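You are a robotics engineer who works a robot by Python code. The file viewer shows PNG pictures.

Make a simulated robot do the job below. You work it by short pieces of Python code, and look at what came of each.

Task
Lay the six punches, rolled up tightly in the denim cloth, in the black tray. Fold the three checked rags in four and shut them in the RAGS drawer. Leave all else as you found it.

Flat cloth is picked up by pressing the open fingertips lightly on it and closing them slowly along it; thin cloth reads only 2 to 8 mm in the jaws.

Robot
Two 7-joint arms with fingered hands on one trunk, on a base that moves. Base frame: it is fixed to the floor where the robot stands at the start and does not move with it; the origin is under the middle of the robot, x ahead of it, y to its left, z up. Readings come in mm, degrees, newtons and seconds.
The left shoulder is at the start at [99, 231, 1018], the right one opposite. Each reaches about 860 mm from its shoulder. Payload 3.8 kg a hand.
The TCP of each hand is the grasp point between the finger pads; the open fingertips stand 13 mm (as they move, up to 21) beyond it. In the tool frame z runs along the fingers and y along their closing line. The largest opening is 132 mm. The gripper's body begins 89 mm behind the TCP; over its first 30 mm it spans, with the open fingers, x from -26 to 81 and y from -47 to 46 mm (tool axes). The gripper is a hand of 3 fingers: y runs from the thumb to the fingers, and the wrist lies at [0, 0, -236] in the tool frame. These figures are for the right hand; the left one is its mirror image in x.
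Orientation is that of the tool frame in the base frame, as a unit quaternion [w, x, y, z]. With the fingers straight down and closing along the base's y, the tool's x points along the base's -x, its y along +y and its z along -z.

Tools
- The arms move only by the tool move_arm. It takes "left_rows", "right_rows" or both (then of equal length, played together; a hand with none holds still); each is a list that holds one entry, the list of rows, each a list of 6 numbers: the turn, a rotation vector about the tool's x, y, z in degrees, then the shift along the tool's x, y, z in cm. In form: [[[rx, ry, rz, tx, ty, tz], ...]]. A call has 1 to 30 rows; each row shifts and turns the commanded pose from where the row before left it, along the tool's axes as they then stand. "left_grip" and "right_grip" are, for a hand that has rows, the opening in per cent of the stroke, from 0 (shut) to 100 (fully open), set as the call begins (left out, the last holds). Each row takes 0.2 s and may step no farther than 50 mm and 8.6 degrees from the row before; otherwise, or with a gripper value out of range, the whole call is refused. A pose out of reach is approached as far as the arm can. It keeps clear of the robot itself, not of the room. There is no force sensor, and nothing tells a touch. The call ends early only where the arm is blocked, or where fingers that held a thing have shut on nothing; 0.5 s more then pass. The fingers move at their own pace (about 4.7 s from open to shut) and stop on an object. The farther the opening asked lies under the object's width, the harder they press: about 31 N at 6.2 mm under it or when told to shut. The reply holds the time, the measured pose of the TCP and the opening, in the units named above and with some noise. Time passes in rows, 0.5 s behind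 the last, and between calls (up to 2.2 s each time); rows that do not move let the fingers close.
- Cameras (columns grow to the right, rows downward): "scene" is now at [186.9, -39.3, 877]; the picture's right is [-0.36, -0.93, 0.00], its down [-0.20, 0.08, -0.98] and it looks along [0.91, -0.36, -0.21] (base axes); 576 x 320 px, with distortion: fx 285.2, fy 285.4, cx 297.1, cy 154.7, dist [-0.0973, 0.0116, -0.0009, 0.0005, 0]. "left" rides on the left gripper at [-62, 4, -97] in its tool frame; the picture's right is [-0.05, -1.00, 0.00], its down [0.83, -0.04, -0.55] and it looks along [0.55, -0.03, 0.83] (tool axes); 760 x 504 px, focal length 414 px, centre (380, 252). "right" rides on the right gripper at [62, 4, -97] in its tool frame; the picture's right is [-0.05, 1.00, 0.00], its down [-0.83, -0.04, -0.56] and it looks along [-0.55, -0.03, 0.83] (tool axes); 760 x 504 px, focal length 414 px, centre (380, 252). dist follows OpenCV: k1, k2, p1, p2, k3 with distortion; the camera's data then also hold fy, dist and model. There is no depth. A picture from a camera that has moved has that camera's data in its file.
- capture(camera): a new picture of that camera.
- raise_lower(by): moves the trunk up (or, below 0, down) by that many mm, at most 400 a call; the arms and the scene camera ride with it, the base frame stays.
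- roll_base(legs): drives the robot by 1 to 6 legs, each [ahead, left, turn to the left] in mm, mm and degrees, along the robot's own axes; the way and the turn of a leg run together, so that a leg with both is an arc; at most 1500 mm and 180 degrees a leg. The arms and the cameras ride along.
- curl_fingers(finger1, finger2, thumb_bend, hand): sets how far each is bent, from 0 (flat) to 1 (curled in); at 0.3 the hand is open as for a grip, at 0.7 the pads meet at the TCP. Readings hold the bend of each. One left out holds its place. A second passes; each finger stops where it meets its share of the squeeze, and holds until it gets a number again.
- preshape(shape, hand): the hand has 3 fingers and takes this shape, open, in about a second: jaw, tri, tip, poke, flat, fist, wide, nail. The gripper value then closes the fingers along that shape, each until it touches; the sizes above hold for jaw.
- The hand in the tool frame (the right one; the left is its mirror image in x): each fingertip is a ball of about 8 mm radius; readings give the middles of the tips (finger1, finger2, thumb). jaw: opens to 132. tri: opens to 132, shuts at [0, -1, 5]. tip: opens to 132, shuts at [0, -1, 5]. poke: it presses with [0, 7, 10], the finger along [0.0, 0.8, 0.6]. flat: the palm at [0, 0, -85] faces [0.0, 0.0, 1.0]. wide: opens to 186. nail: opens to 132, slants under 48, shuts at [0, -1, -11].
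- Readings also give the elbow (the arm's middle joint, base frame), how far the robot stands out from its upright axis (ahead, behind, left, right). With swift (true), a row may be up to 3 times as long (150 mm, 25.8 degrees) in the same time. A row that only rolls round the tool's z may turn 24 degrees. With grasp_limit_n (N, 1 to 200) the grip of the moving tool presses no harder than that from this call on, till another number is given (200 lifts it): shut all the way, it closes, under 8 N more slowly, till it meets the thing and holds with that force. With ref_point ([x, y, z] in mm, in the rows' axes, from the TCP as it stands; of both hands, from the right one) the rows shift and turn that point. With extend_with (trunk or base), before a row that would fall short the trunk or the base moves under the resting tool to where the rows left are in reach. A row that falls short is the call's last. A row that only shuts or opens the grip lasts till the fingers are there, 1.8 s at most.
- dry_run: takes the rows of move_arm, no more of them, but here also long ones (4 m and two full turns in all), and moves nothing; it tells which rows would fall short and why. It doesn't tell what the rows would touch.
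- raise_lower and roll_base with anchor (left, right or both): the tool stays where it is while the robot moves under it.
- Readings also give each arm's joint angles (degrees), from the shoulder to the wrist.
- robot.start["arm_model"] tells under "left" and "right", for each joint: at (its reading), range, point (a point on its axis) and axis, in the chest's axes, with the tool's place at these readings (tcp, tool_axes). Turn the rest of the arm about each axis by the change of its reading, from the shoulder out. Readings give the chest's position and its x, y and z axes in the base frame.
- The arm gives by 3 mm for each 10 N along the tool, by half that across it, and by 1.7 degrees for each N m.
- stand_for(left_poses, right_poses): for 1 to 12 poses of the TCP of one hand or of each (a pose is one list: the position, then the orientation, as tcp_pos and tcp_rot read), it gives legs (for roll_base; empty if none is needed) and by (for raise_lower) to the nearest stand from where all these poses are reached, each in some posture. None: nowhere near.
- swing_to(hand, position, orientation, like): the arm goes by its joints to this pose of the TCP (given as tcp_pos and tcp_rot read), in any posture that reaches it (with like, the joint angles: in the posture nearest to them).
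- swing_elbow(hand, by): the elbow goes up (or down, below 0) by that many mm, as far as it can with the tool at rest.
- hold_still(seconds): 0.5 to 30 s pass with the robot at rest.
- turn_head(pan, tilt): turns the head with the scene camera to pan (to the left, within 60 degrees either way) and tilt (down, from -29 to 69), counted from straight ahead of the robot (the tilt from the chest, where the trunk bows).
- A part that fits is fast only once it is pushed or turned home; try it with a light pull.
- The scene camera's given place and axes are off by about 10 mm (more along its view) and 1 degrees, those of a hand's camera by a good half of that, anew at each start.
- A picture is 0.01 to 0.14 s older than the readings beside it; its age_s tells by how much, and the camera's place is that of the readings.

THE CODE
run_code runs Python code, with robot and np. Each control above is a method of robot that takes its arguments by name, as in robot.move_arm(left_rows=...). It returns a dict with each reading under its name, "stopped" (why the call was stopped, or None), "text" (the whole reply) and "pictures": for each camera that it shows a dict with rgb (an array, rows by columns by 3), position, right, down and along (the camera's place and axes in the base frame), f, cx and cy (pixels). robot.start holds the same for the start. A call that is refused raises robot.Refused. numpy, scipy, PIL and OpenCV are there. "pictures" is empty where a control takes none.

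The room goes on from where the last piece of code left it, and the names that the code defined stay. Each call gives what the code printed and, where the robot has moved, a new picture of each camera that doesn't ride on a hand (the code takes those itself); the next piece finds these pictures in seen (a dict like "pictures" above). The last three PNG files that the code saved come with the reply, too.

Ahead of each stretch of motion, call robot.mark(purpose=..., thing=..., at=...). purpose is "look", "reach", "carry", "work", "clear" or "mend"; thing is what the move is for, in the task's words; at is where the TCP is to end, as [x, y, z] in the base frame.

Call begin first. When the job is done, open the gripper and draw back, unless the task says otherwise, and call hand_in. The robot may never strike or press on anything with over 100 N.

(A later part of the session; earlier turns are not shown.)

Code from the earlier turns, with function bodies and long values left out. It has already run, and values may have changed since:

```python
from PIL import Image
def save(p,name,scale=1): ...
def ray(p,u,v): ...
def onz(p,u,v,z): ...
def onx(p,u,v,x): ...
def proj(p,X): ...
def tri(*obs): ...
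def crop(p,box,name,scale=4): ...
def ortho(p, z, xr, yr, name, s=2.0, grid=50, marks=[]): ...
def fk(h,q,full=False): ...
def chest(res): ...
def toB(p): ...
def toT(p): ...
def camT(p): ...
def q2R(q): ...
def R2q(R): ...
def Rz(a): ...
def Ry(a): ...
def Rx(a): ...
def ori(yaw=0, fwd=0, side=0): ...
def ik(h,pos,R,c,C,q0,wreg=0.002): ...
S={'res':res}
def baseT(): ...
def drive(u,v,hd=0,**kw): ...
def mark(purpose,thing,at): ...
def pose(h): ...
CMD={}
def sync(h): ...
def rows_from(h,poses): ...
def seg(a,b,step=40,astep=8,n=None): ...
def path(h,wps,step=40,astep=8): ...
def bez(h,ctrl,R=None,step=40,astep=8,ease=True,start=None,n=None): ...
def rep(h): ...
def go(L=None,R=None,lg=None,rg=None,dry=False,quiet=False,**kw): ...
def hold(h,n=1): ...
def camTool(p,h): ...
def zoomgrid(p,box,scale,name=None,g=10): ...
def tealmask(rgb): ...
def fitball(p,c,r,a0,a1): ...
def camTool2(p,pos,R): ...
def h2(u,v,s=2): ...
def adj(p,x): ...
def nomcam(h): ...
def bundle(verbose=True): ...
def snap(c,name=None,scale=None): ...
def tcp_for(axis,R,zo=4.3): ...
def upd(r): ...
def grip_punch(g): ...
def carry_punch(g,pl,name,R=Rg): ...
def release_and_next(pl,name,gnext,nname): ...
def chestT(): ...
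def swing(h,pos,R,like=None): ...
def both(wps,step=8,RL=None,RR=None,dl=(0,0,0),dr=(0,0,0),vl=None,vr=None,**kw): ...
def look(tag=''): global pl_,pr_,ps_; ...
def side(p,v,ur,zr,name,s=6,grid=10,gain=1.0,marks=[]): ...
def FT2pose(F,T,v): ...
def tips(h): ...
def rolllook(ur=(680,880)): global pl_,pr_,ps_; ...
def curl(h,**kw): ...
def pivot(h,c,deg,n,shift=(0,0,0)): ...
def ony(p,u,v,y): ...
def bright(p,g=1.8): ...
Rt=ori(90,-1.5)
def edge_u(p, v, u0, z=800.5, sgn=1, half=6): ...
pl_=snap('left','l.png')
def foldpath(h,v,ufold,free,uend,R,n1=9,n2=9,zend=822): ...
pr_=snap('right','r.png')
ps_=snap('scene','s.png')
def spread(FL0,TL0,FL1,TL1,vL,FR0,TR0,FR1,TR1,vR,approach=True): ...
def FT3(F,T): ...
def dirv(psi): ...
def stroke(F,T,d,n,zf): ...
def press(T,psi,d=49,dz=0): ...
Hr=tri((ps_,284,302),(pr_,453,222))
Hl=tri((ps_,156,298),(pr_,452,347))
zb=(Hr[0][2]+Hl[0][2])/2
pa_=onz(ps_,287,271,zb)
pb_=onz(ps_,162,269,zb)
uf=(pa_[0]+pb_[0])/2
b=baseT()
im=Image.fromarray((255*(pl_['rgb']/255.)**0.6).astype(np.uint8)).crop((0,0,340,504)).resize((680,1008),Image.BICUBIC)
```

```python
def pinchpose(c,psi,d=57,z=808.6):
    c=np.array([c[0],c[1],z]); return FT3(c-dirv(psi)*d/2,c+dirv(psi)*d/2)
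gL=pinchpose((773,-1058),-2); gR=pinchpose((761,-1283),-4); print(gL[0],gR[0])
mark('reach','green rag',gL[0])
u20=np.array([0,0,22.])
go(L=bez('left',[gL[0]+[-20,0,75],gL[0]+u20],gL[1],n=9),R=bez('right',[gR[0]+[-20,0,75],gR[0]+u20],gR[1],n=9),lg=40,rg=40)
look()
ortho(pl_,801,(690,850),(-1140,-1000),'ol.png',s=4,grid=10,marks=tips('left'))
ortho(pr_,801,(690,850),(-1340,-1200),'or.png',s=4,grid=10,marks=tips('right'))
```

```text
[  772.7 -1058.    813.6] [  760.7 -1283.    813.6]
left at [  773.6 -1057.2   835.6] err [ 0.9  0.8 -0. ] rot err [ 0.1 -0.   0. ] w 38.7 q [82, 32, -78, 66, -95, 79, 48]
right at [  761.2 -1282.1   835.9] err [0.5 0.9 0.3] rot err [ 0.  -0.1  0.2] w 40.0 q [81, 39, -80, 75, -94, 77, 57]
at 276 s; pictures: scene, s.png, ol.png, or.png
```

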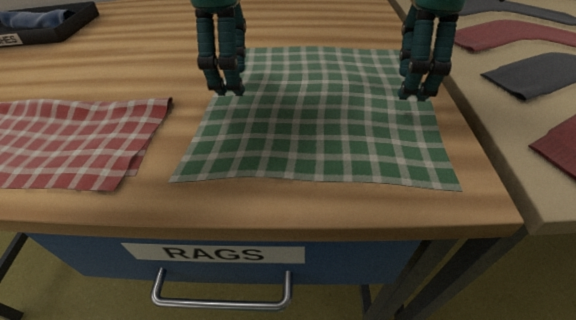

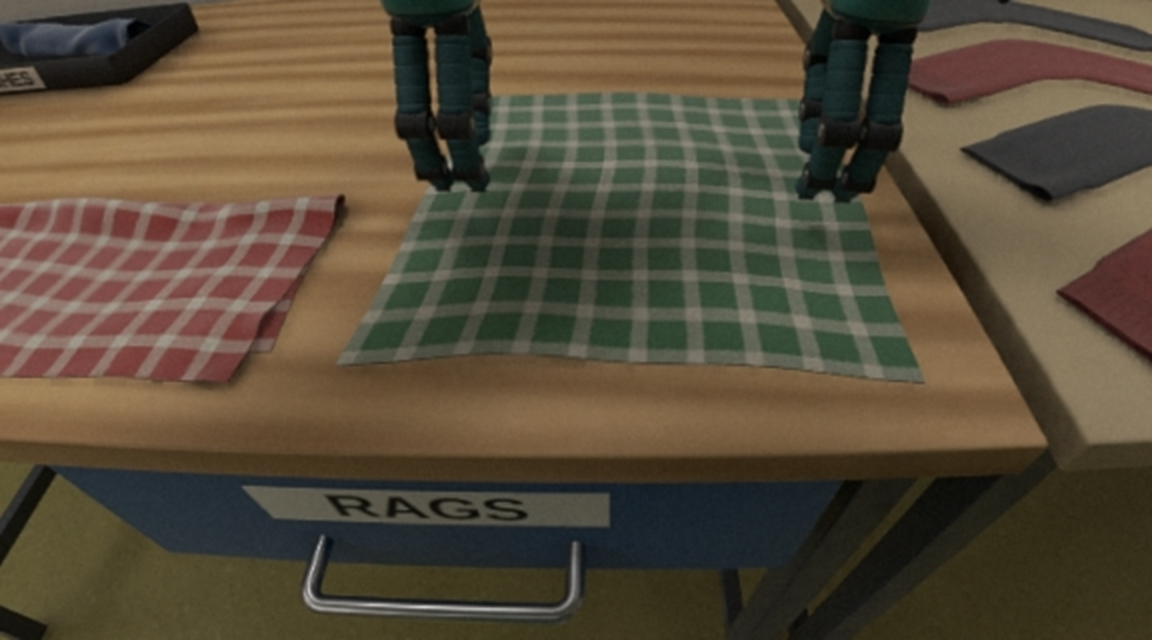

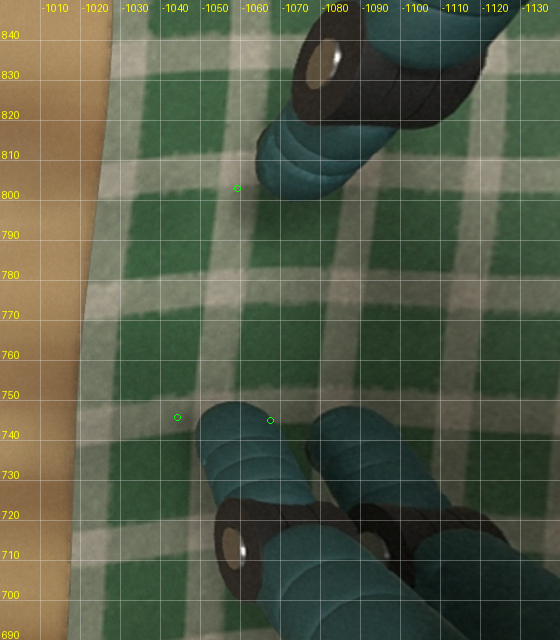

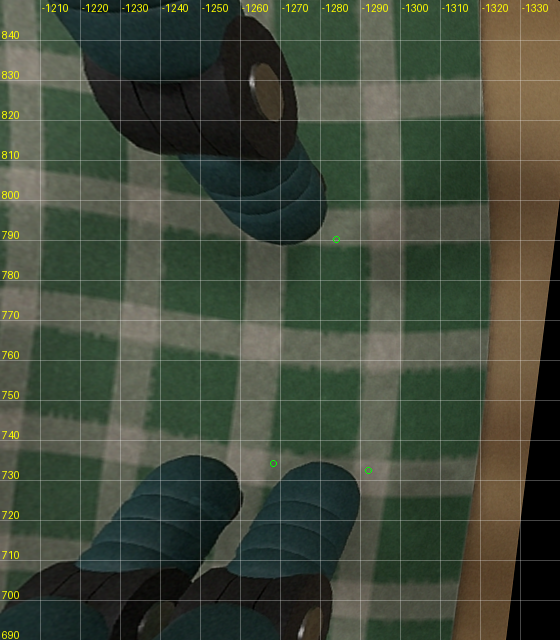

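```python
gL=pinchpose((772.5,-1058),-2); gR=pinchpose((758,-1283),-4)
go(L=seg(CMD['left'],gL,n=4),R=seg(CMD['right'],gR,n=4))
print(tips('left'),tips('right'))
go(L=hold('left',9),R=hold('right',9),lg=0,rg=0,grasp_limit_n=20)
print(S['res']['left_fingertips'],S['res']['right_fingertips'])
mark('work','green rag',gL[0]+[0,0,40])
go(L=path('left',[(gL[0]+[0,0,40],None,10)]),R=path('right',[(gR[0]+[0,0,40],None,10)]))
print(S['res']['left_fingertips'],S['res']['right_fingertips'])
look()
```

```text
left at [  772.8 -1057.    815.6] err [0.5 1.  2. ] rot err [ 0.1 -0.3  0.1] w 39.0 q [80, 31, -78, 65, -96, 77, 48]
right at [  758.3 -1281.9   816.4] err [0.5 1.  2.8] rot err [-0.  -0.3  0.1] w 40.6 q [79, 38, -81, 74, -95, 75, 57]
[[  744.8 -1044.2   811.6]
 [  744.  -1067.5   810.2]
 [  800.5 -1057.8   810.9]] [[  729.4 -1291.9   811.4]
 [  731.2 -1268.    811.9]
 [  787.2 -1284.    811.9]]
left at [  772.7 -1058.1   816.1] err [ 0.5 -0.1  2.5] rot err [-0.  -0.2  0. ] w 0.0 q [80, 31, -78, 65, -96, 78, 48]
right at [  758.4 -1281.1   816.5] err [0.6 1.9 2.9] rot err [ 0.1 -0.3  0.2] w 0.0 q [80, 38, -81, 74, -95, 75, 57]
[[-12.0, 2.3, 5.7], [12.6, 2.5, 5.9], [0.1, -5.6, 3.0]] [[11.9, 6.4, 4.2], [-11.7, 5.2, 4.5], [-0.4, -9.2, 4.6]]
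left at [  772.6 -1057.    852.6] err [ 0.3  1.  -1. ] rot err [ 0.1 -0.1  0. ] w 0.0 q [83, 33, -77, 68, -94, 81, 49]
right at [  757.8 -1282.2   853.1] err [ 0.1  0.8 -0.5] rot err [-0.  -0.2  0.1] w 0.0 q [82, 41, -79, 78, -93, 79, 58]
[[-12.0, 2.3, 5.7], [11.7, -3.7, 3.3], [0.0, -3.8, 2.1]] [[11.9, 6.4, 4.2], [-11.5, 3.7, 5.2], [0.7, -7.5, 4.4]]
at 283 s; pictures: scene, l.png, r.png, s.png
```

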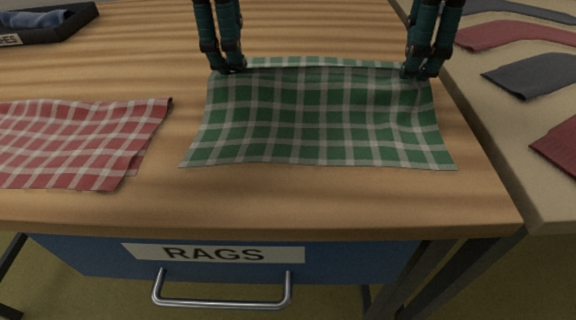

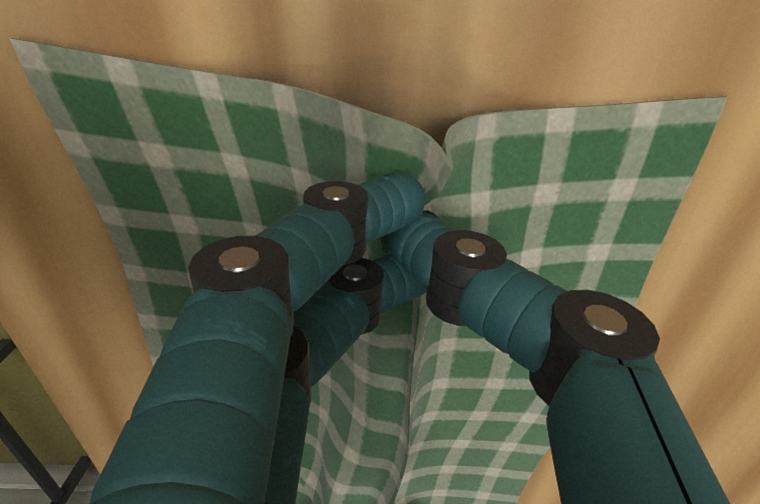

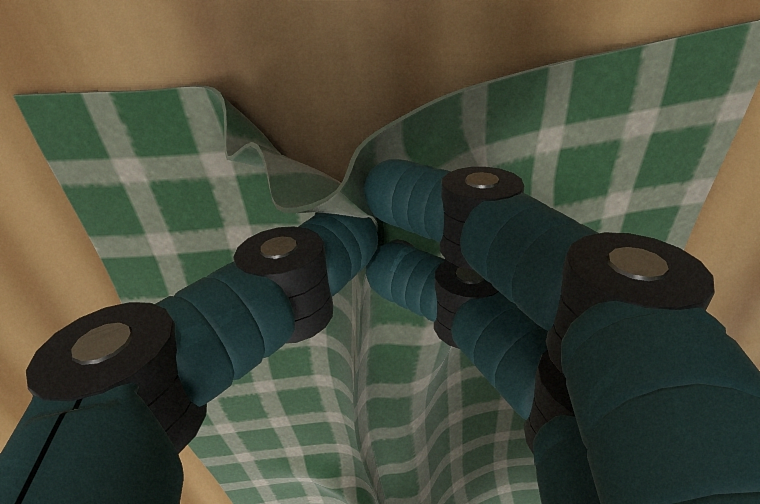

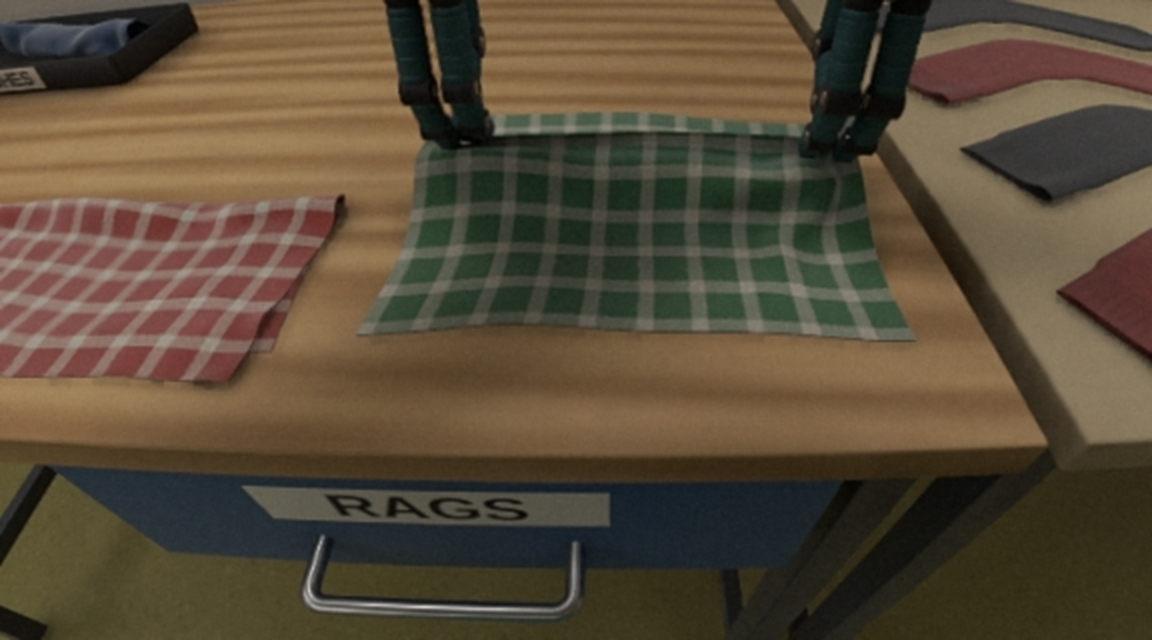

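```python
crop(ps_,(190,40,270,100),'c1.png',10); crop(pl_,(340,110,500,330),'c2.png',4); crop(pr_,(300,380,460,504),'c3.png',5)
print(tips('left'),tips('right'))
print(proj(ps_,tips('left')),proj(pr_,tips('left')))
```

```text
[[  770.5 -1044.9   847. ]
 [  775.8 -1068.8   849.2]
 [  776.3 -1057.1   850.4]] [[  750.5 -1293.6   849. ]
 [  754.8 -1270.5   848. ]
 [  765.1 -1283.4   848.5]]
[[221.9  67.4]
 [240.4  63.4]
 [231.5  62.6]] [[404.5 589.1]
 [391.2 577.7]
 [392.6 588.9]]
at 283 s; pictures: c1.png, c2.png, c3.png
```

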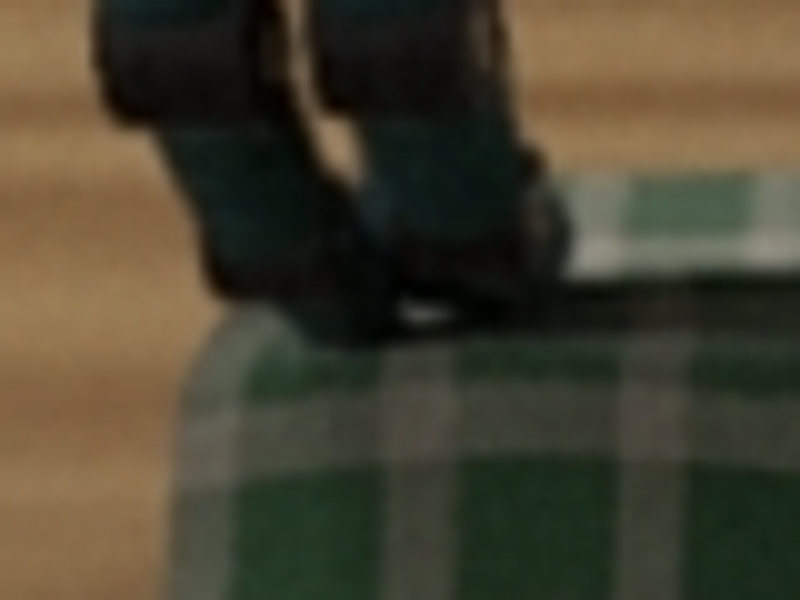

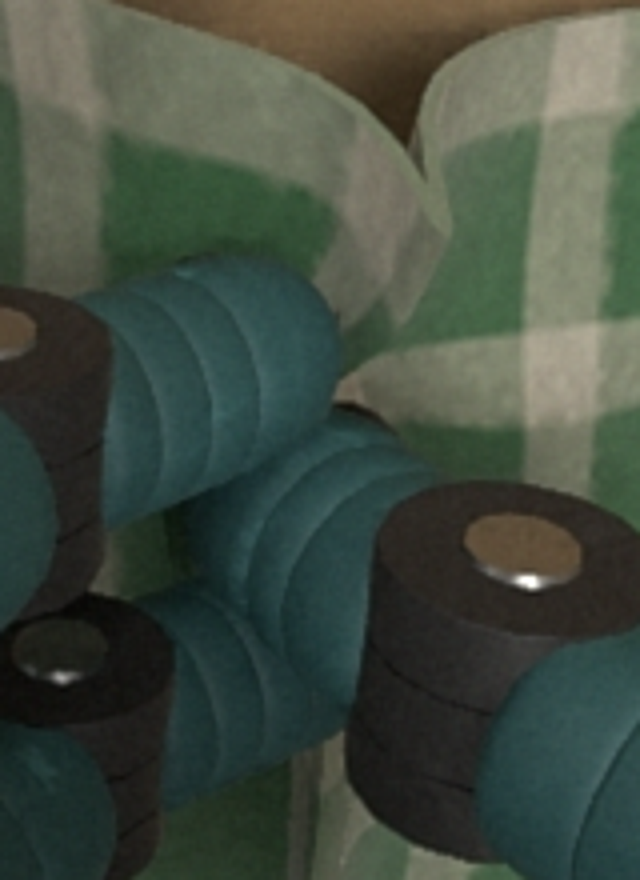

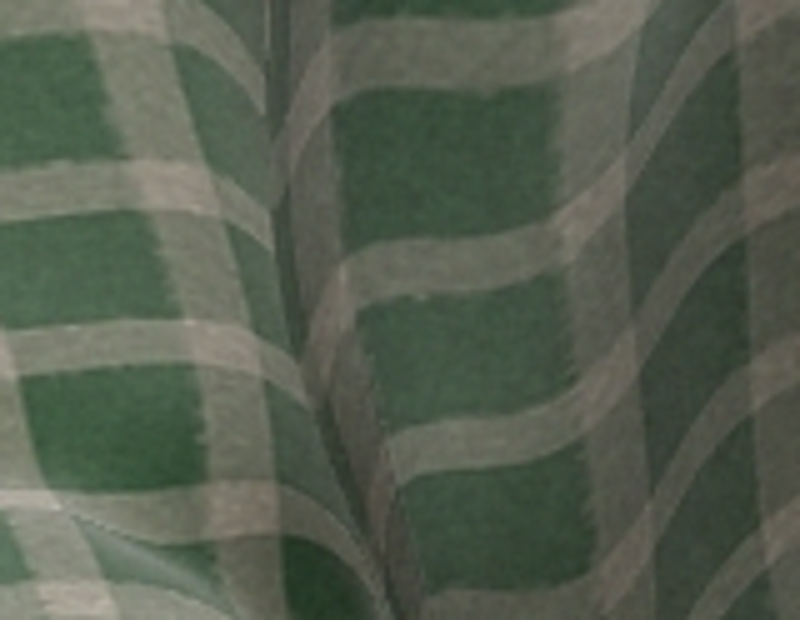

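```python
print(tri((ps_,214,71),(pl_,445,160)))
print(onz(ps_,*h2(358,334),801),onz(ps_,*h2(914,340),801))
print(onz(pl_,10,40,801),onz(pl_,727,97,801))
print(onz(pr_,15,95,801))
```

```text
(array([  782.1, -1033. ,   838. ]), [3.9, 3.9])
[  639.4 -1013.7   801. ] [  634.1 -1315.3   801. ]
[  637.5 -1012.2   801. ] [  884.8 -1024.8   801. ]
[  867.2 -1321.9   801. ]
at 283 s; pictures: none, as the robot has not moved
```

```python
go(L=path('left',[(gL[0]+[0,0,62],None,11)]),R=path('right',[(gR[0]+[0,0,62],None,11)]))
print(S['res']['left_fingertips'],S['res']['right_fingertips'])
look()
```

```text
left at [  772.6 -1056.7   874.2] err [ 0.4  1.3 -1.4] rot err [ 0.1 -0.   0. ] w 0.0 q [85, 34, -76, 70, -93, 83, 50]
right at [  757.9 -1282.    875.1] err [ 0.1  1.  -0.5] rot err [ 0.  -0.1  0.1] w 0.0 q [84, 42, -78, 79, -92, 80, 58]
[[-12.0, 2.3, 5.7], [11.7, -3.7, 3.3], [0.0, -3.8, 2.1]] [[11.9, 6.4, 4.2], [-11.5, 3.7, 5.2], [0.7, -7.5, 4.4]]
at 284 s; pictures: scene, l.png, r.png, s.png
```

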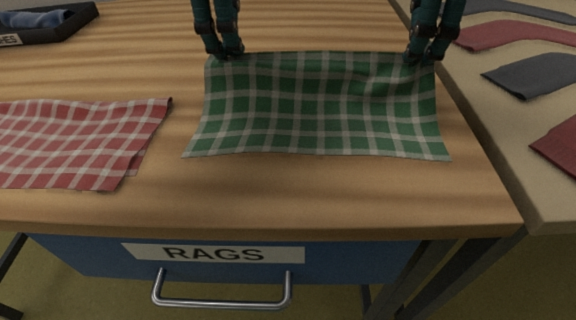

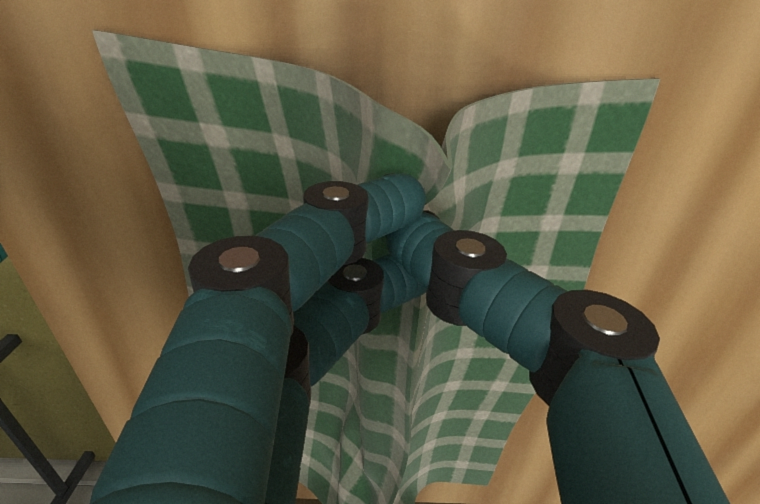

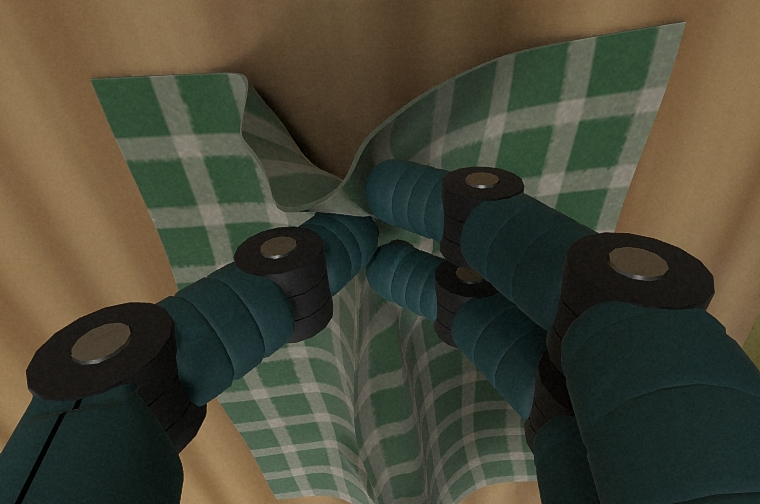

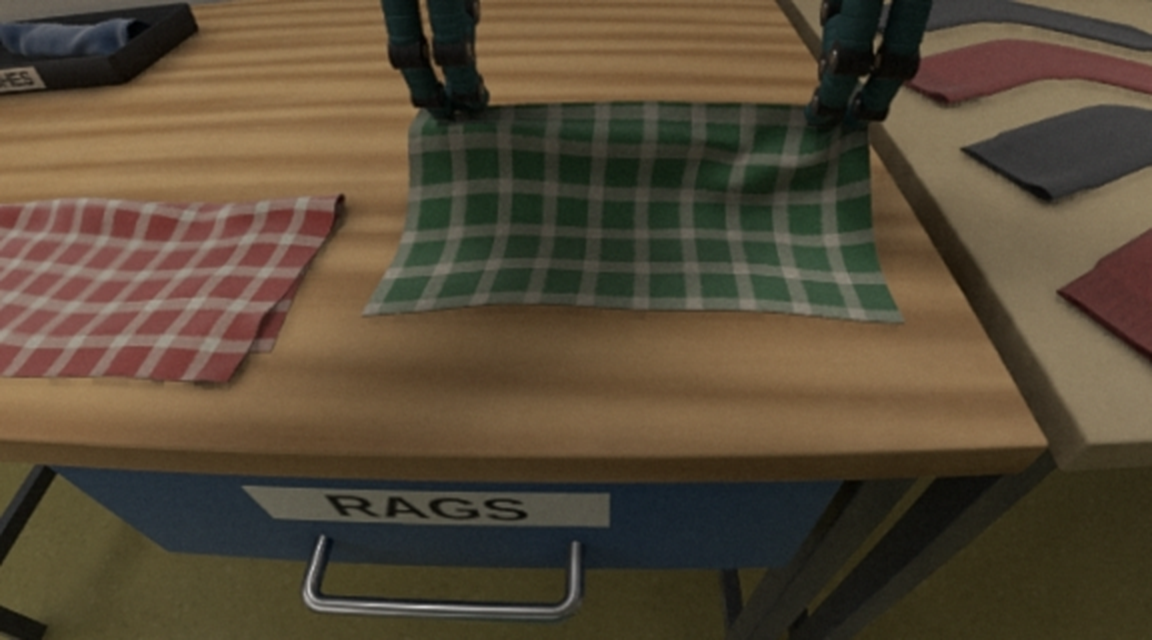

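```python
vl,vr=-1058,-1283
Rg=ori(90,-1.4)
mark('work','green rag',[540,vl,915])
Ll=bez('left',[[772,vl,990],[740,vl,1000],[545,vl,1010],[540,vl,915]],Rg,n=20)
Rr=bez('right',[[758,vr,990],[735,vr,1000],[545,vr,1010],[540,vr,915]],Rg,n=20)
print(np.round([l[0] for l in Ll]))
go(L=Ll,R=Rr,dry=True)
```

```text
[[  772. -1058.   885.]
 [  772. -1058.   897.]
 [  770. -1058.   910.]
 [  768. -1058.   926.]
 [  762. -1058.   942.]
 [  753. -1058.   958.]
 [  738. -1058.   971.]
 [  719. -1058.   980.]
 [  698. -1058.   986.]
 [  677. -1058.   988.]
 [  655. -1058.   988.]
 [  633. -1058.   986.]
 [  613. -1058.   982.]
 [  594. -1058.   976.]
 [  577. -1058.   968.]
 [  563. -1058.   958.]
 [  552. -1058.   947.]
 [  545. -1058.   935.]
 [  541. -1058.   924.]
 [  540. -1058.   915.]]
every row is in reach
left fingertips at the last pose, as now bent (base frame): [[420.0, -1098.0, 909.0], [424.0, -1123.0, 911.0], [425.0, -1111.0, 911.0]]
right fingertips at the last pose, as now bent (base frame): [[389.0, -1345.0, 910.0], [394.0, -1321.0, 910.0], [404.0, -1334.0, 911.0]]
at 284 s; pictures: scene
```

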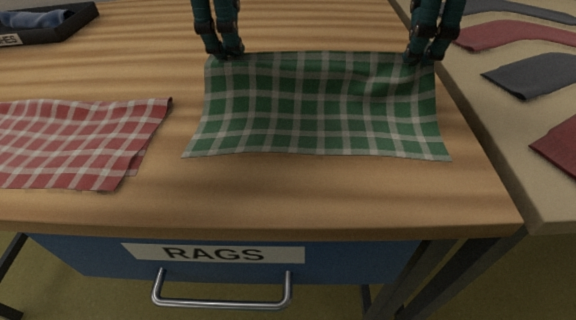

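```python
Ll=bez('left',[[772,vl,995],[740,vl,1000],[525,vl,1035],[532,vl,920]],Rg,n=20)
Rr=bez('right',[[758,vr,995],[735,vr,1000],[525,vr,1035],[532,vr,920]],Rg,n=20)
go(L=Ll,R=Rr)
look()
```

```text
left at [  532.4 -1057.6   919.5] err [ 0.4  0.4 -0.5] rot err [ 0.2  0.2 -0. ] w 0.0 q [83, 51, -75, 130, -94, 86, 96]
right at [  532.6 -1281.8   920. ] err [0.6 1.2 0. ] rot err [-0.1  0.1  0.1] w 0.0 q [84, 58, -78, 134, -94, 82, 94]
at 290 s; pictures: scene, l.png, r.png, s.png
```

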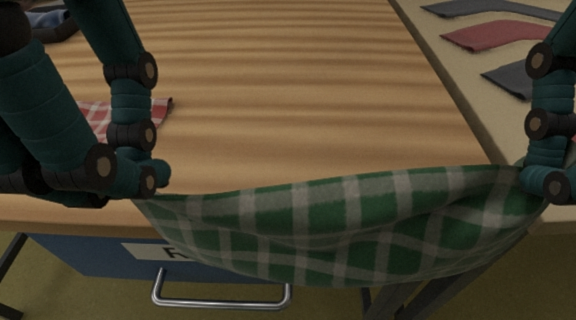

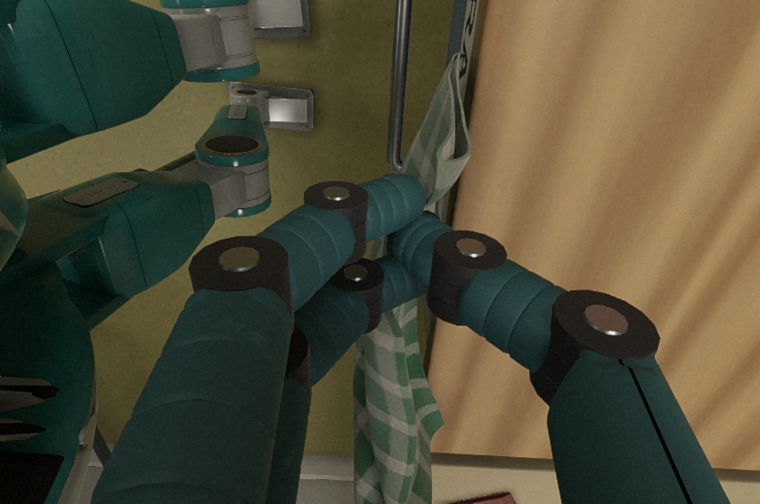

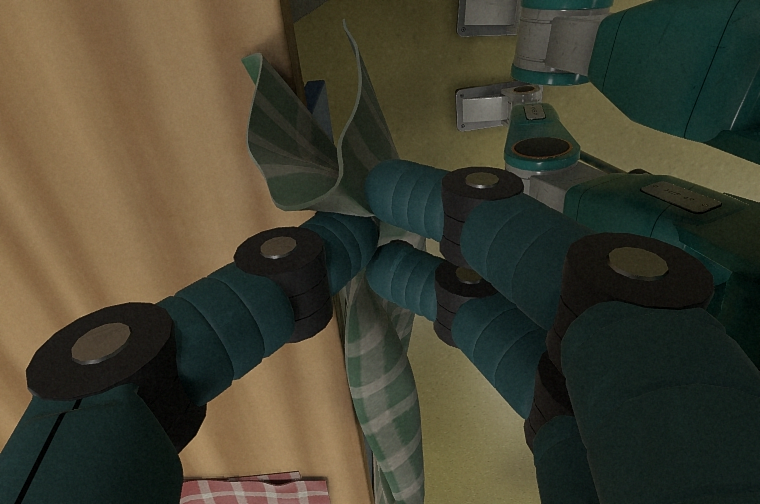

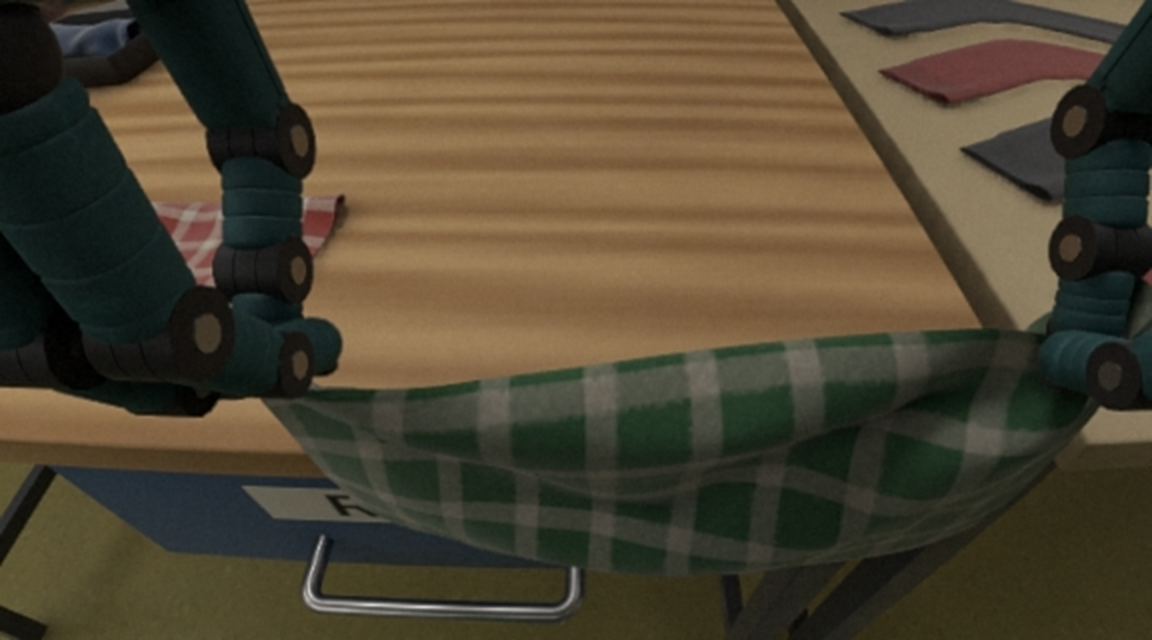

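```python
go(L=path('left',[([528,vl,915],None,10)]),R=path('right',[([505,vr+1,915],None,10)]))
look()
```

```text
left at [  528.6 -1057.4   914.8] err [ 0.6  0.6 -0.2] rot err [ 0.2  0.2 -0. ] w 0.0 q [82, 51, -76, 131, -95, 86, 96]
right at [  505.8 -1281.6   915.6] err [0.8 0.4 0.6] rot err [-0.1 -0.1 -0. ] w 0.0 q [83, 57, -78, 139, -96, 83, 100]
at 291 s; pictures: scene, l.png, r.png, s.png
```

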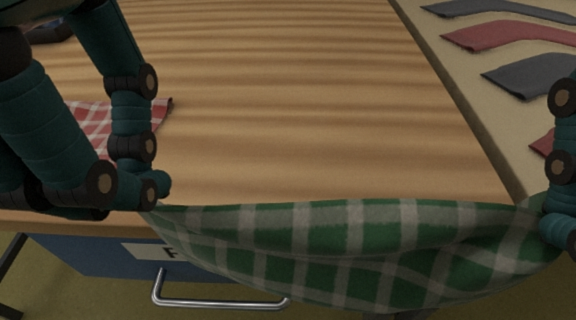

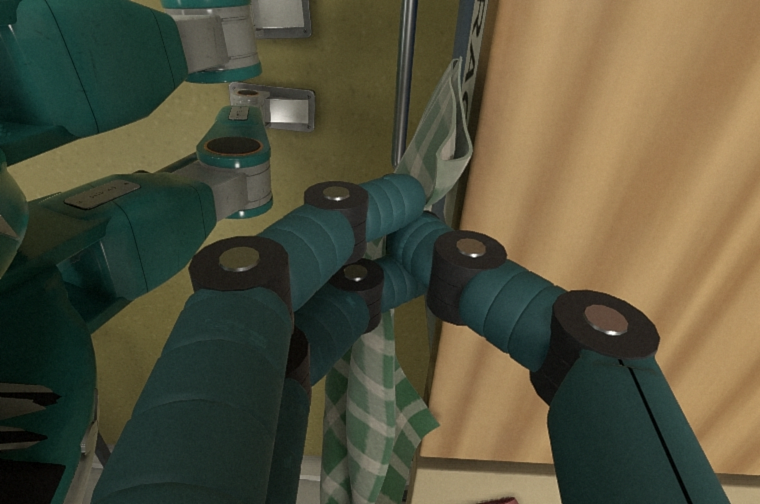

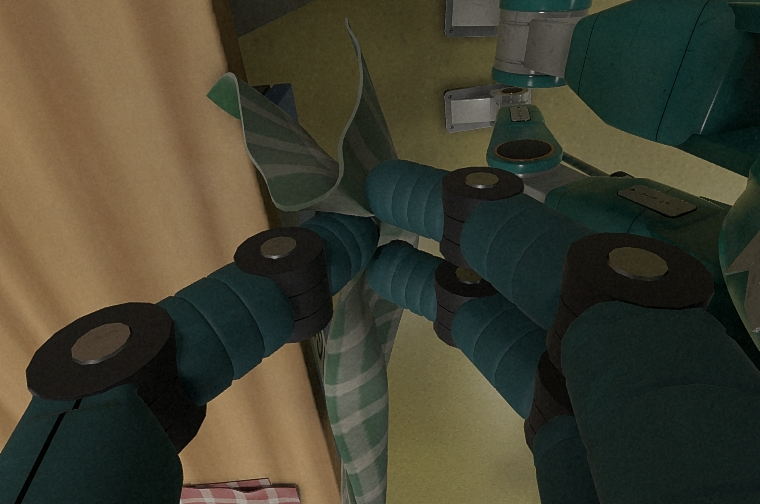

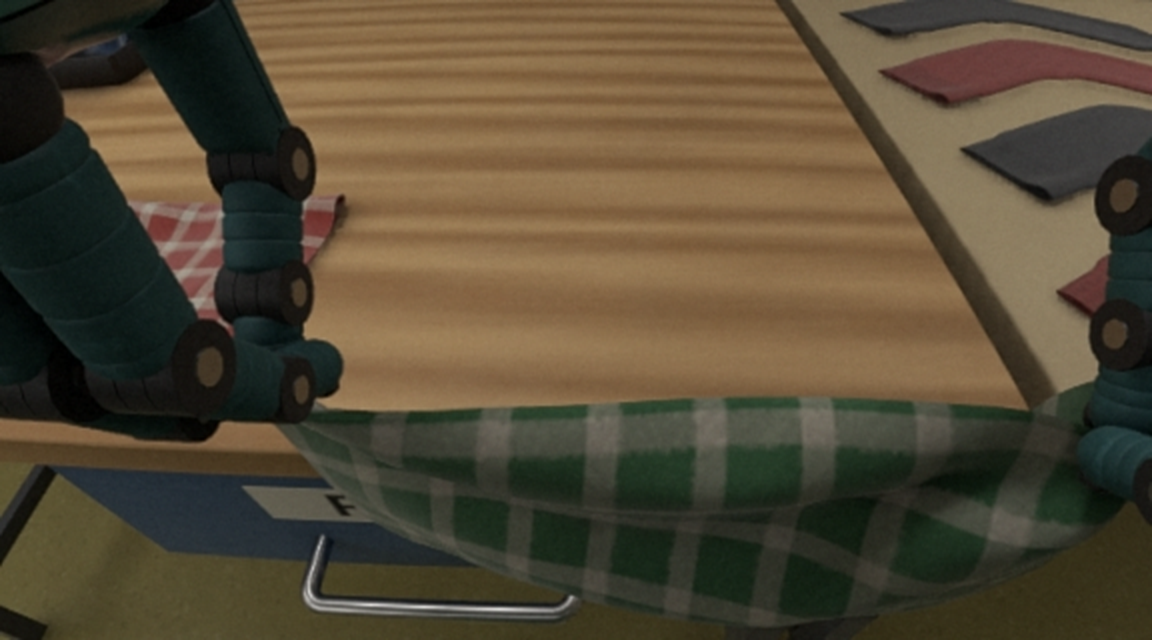

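```python
go(L=path('left',[([528,vl,930],None,8)]),R=path('right',[([502,vr+1,958],None,14)]))
look()
```

```text
left at [  528.4 -1057.6   929.6] err [ 0.4  0.4 -0.4] rot err [ 0.1  0.3 -0. ] w 0.0 q [84, 51, -74, 132, -93, 86, 97]
right at [  502.  -1281.5   958.1] err [-0.   0.5  0.1] rot err [-0.1 -0.1 -0. ] w 0.0 q [88, 59, -74, 140, -88, 85, 100]
at 293 s; pictures: scene, l.png, r.png, s.png
```

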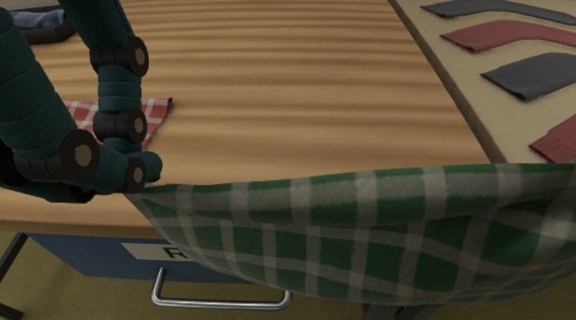

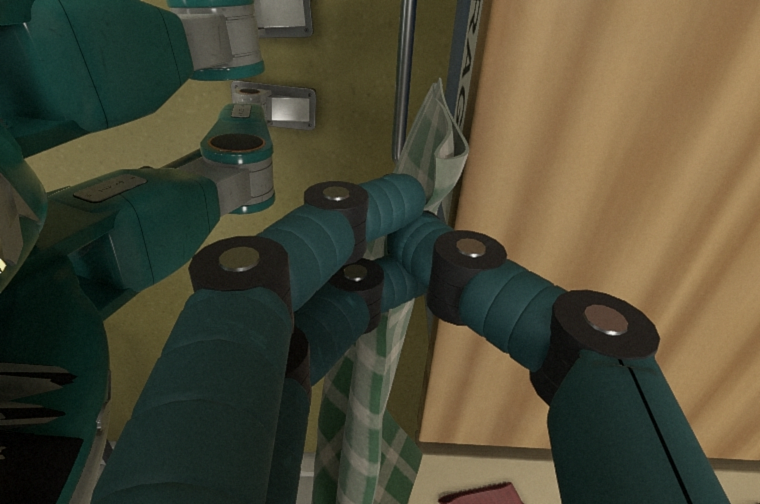

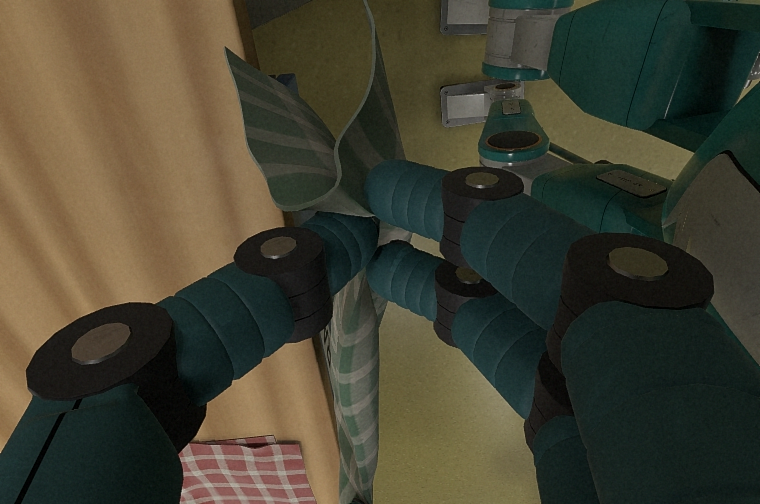

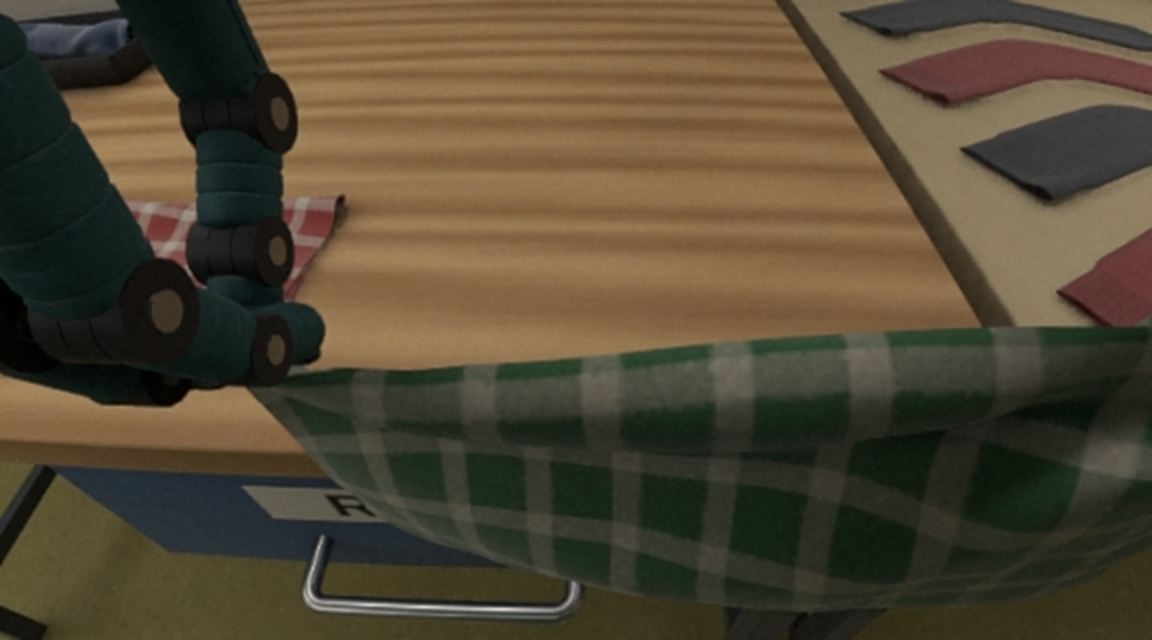

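```python
print(tri((pr_,226,47),(pl_,421,456)))
Rb=ori(90,-21)
go(L=bez('left',[[512,vl,925],[512,vl,890]],Rb,n=7),R=bez('right',[[485,vr+1,945],[492,vr+1,890]],Rb,n=7))
look()
```

```text
(array([  565.3, -1316.9,   839.5]), [0.4, 0.4])
left at [  512.4 -1057.6   890.1] err [0.4 0.4 0.1] rot err [-0.   0.2 -0.1] w 0.0 q [78, 48, -76, 117, -80, 86, 83]
right at [  493.  -1281.6   890.4] err [1.  0.4 0.4] rot err [-0.2  0.  -0. ] w 0.0 q [79, 55, -79, 124, -80, 82, 84]
at 296 s; pictures: scene, l.png, r.png, s.png
```

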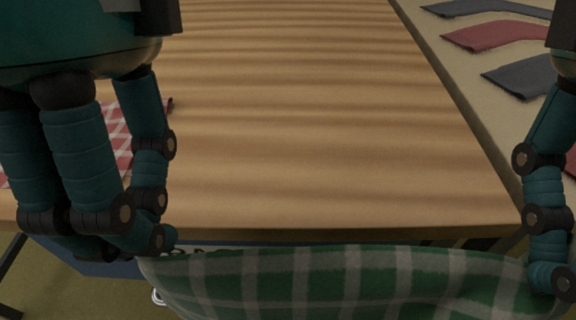

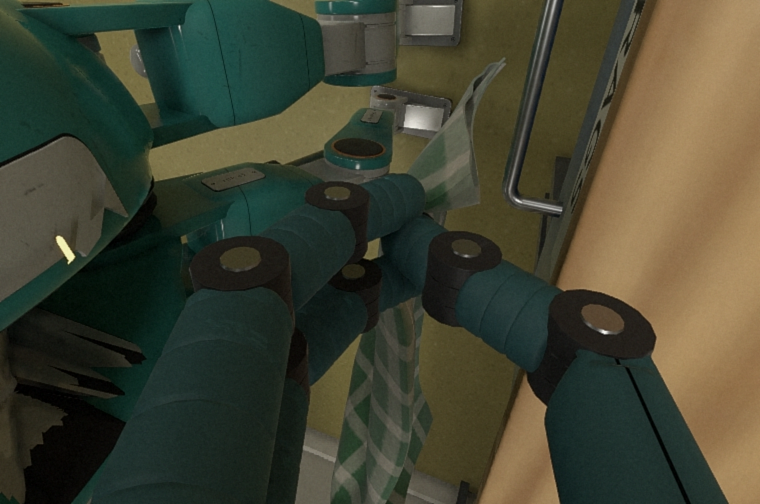

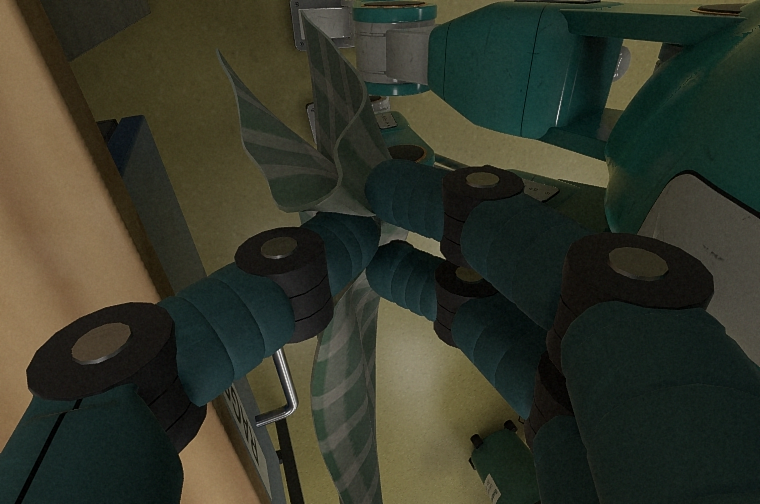

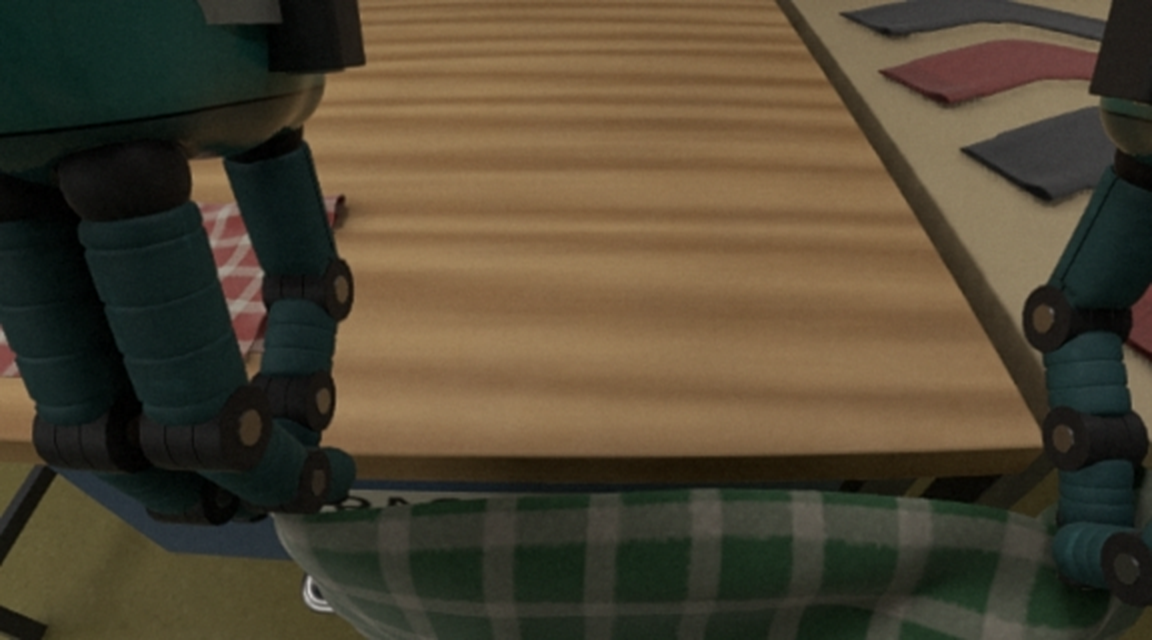

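```python
Rb2=ori(90,-16)
mark('work','green rag',[732,vl,828])
Ll=bez('left',[[530,vl,850],[600,vl,848],[732,vl,828]],Rb2,n=20)
Rr=bez('right',[[520,vr,850],[590,vr,848],[722,vr,828]],Rb2,n=20)
go(L=Ll,R=Rr,dry=True)
go(L=Ll,R=Rr)
look()
```

```text
every row is in reach
left fingertips at the last pose, as now bent (base frame): [[610.0, -1119.0, 822.0], [614.0, -1144.0, 824.0], [613.0, -1131.0, 825.0]]
right fingertips at the last pose, as now bent (base frame): [[569.0, -1365.0, 825.0], [574.0, -1341.0, 824.0], [584.0, -1355.0, 822.0]]
left at [  732.1 -1057.7   827.8] err [ 0.1  0.3 -0.2] rot err [-0.2 -0.   0.1] w 0.0 q [81, 28, -77, 58, -85, 88, 44]
right at [  722.8 -1282.2   829. ] err [0.8 0.8 1. ] rot err [ 0.2  0.1 -0.1] w 0.0 q [80, 35, -80, 66, -83, 86, 46]
at 300 s; pictures: scene, l.png, r.png, s.png
```

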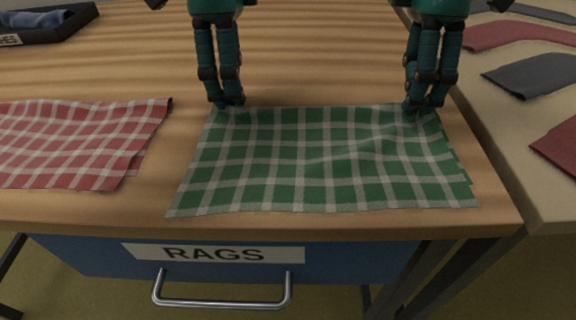

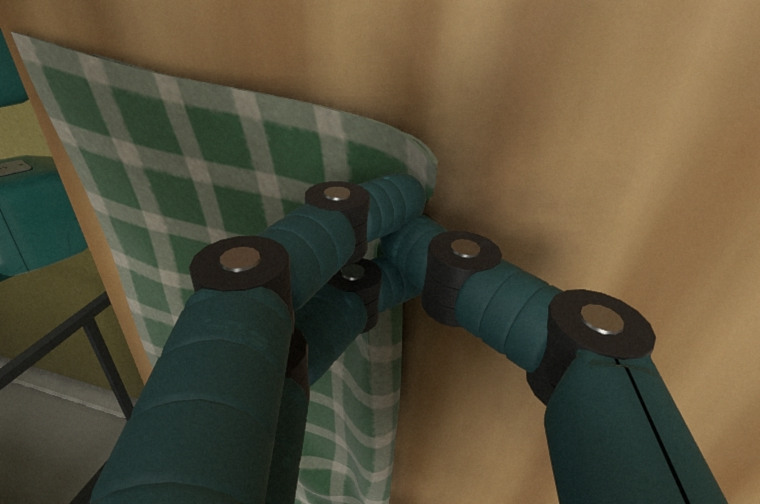

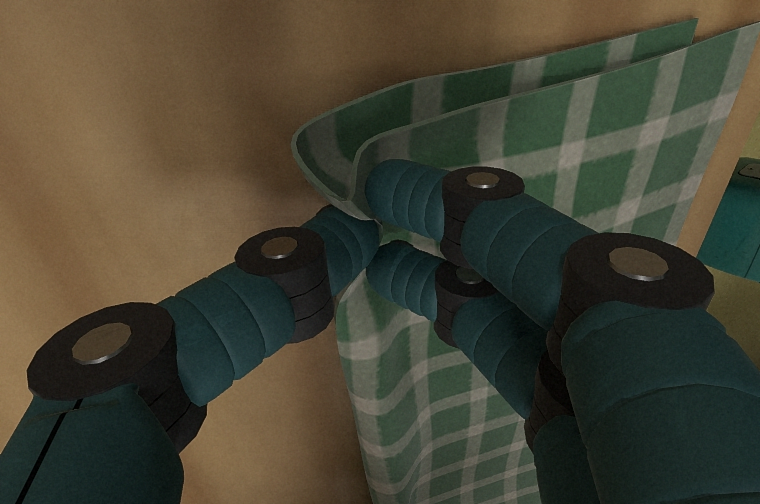

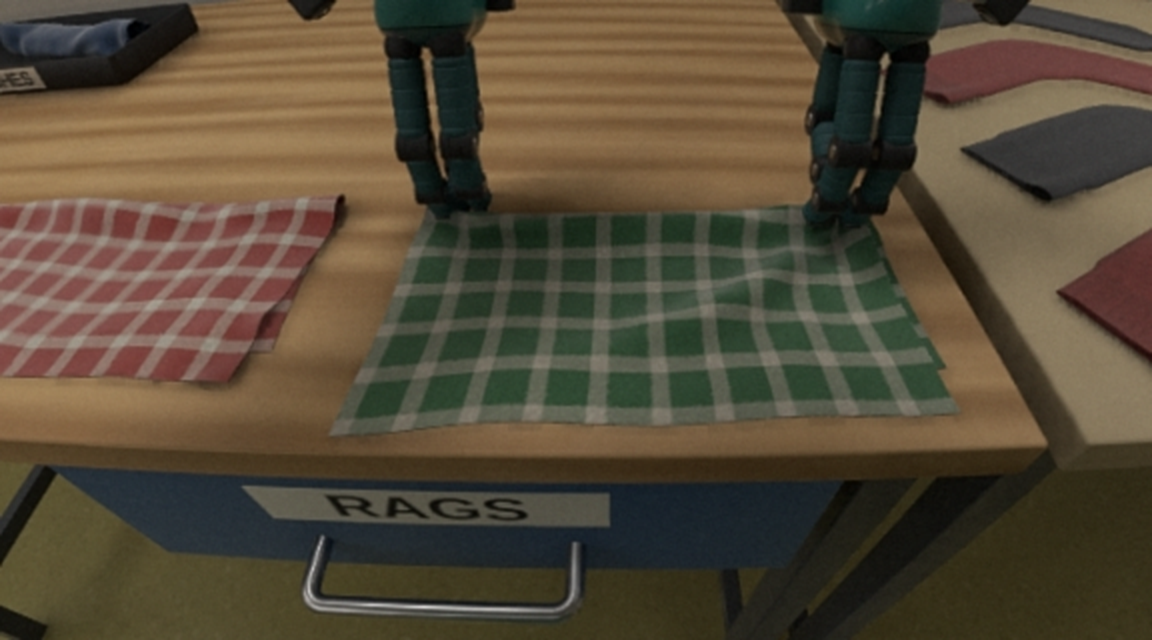

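```python
go(L=path('left',[([738,vl,826],None,4)]),R=path('right',[([739,vr,826],None,6)]),quiet=True)
mark('clear','green rag',[720,vl,900])
Ll=hold('left',4)+bez('left',[[742,vl,850],[715,vl,905]],Rt,n=7); Rr=hold('right',4)+bez('right',[[745,vr,850],[715,vr,905]],Rt,n=7)
go(L=Ll,R=Rr,lg=36,rg=36)
look()
ortho(ps_,803,(540,820),(-1360,-980),'os.png',s=3,grid=20)
```

```text
left at [  715.5 -1057.6   905. ] err [0.5 0.4 0. ] rot err [-0.2 -0.2 -0. ] w 34.6 q [85, 42, -76, 89, -92, 84, 63]
right at [  715.1 -1282.3   905.4] err [0.1 0.7 0.4] rot err [-0.1 -0.2 -0. ] w 36.9 q [86, 48, -78, 92, -90, 82, 63]
at 305 s; pictures: scene, r.png, s.png, os.png
```

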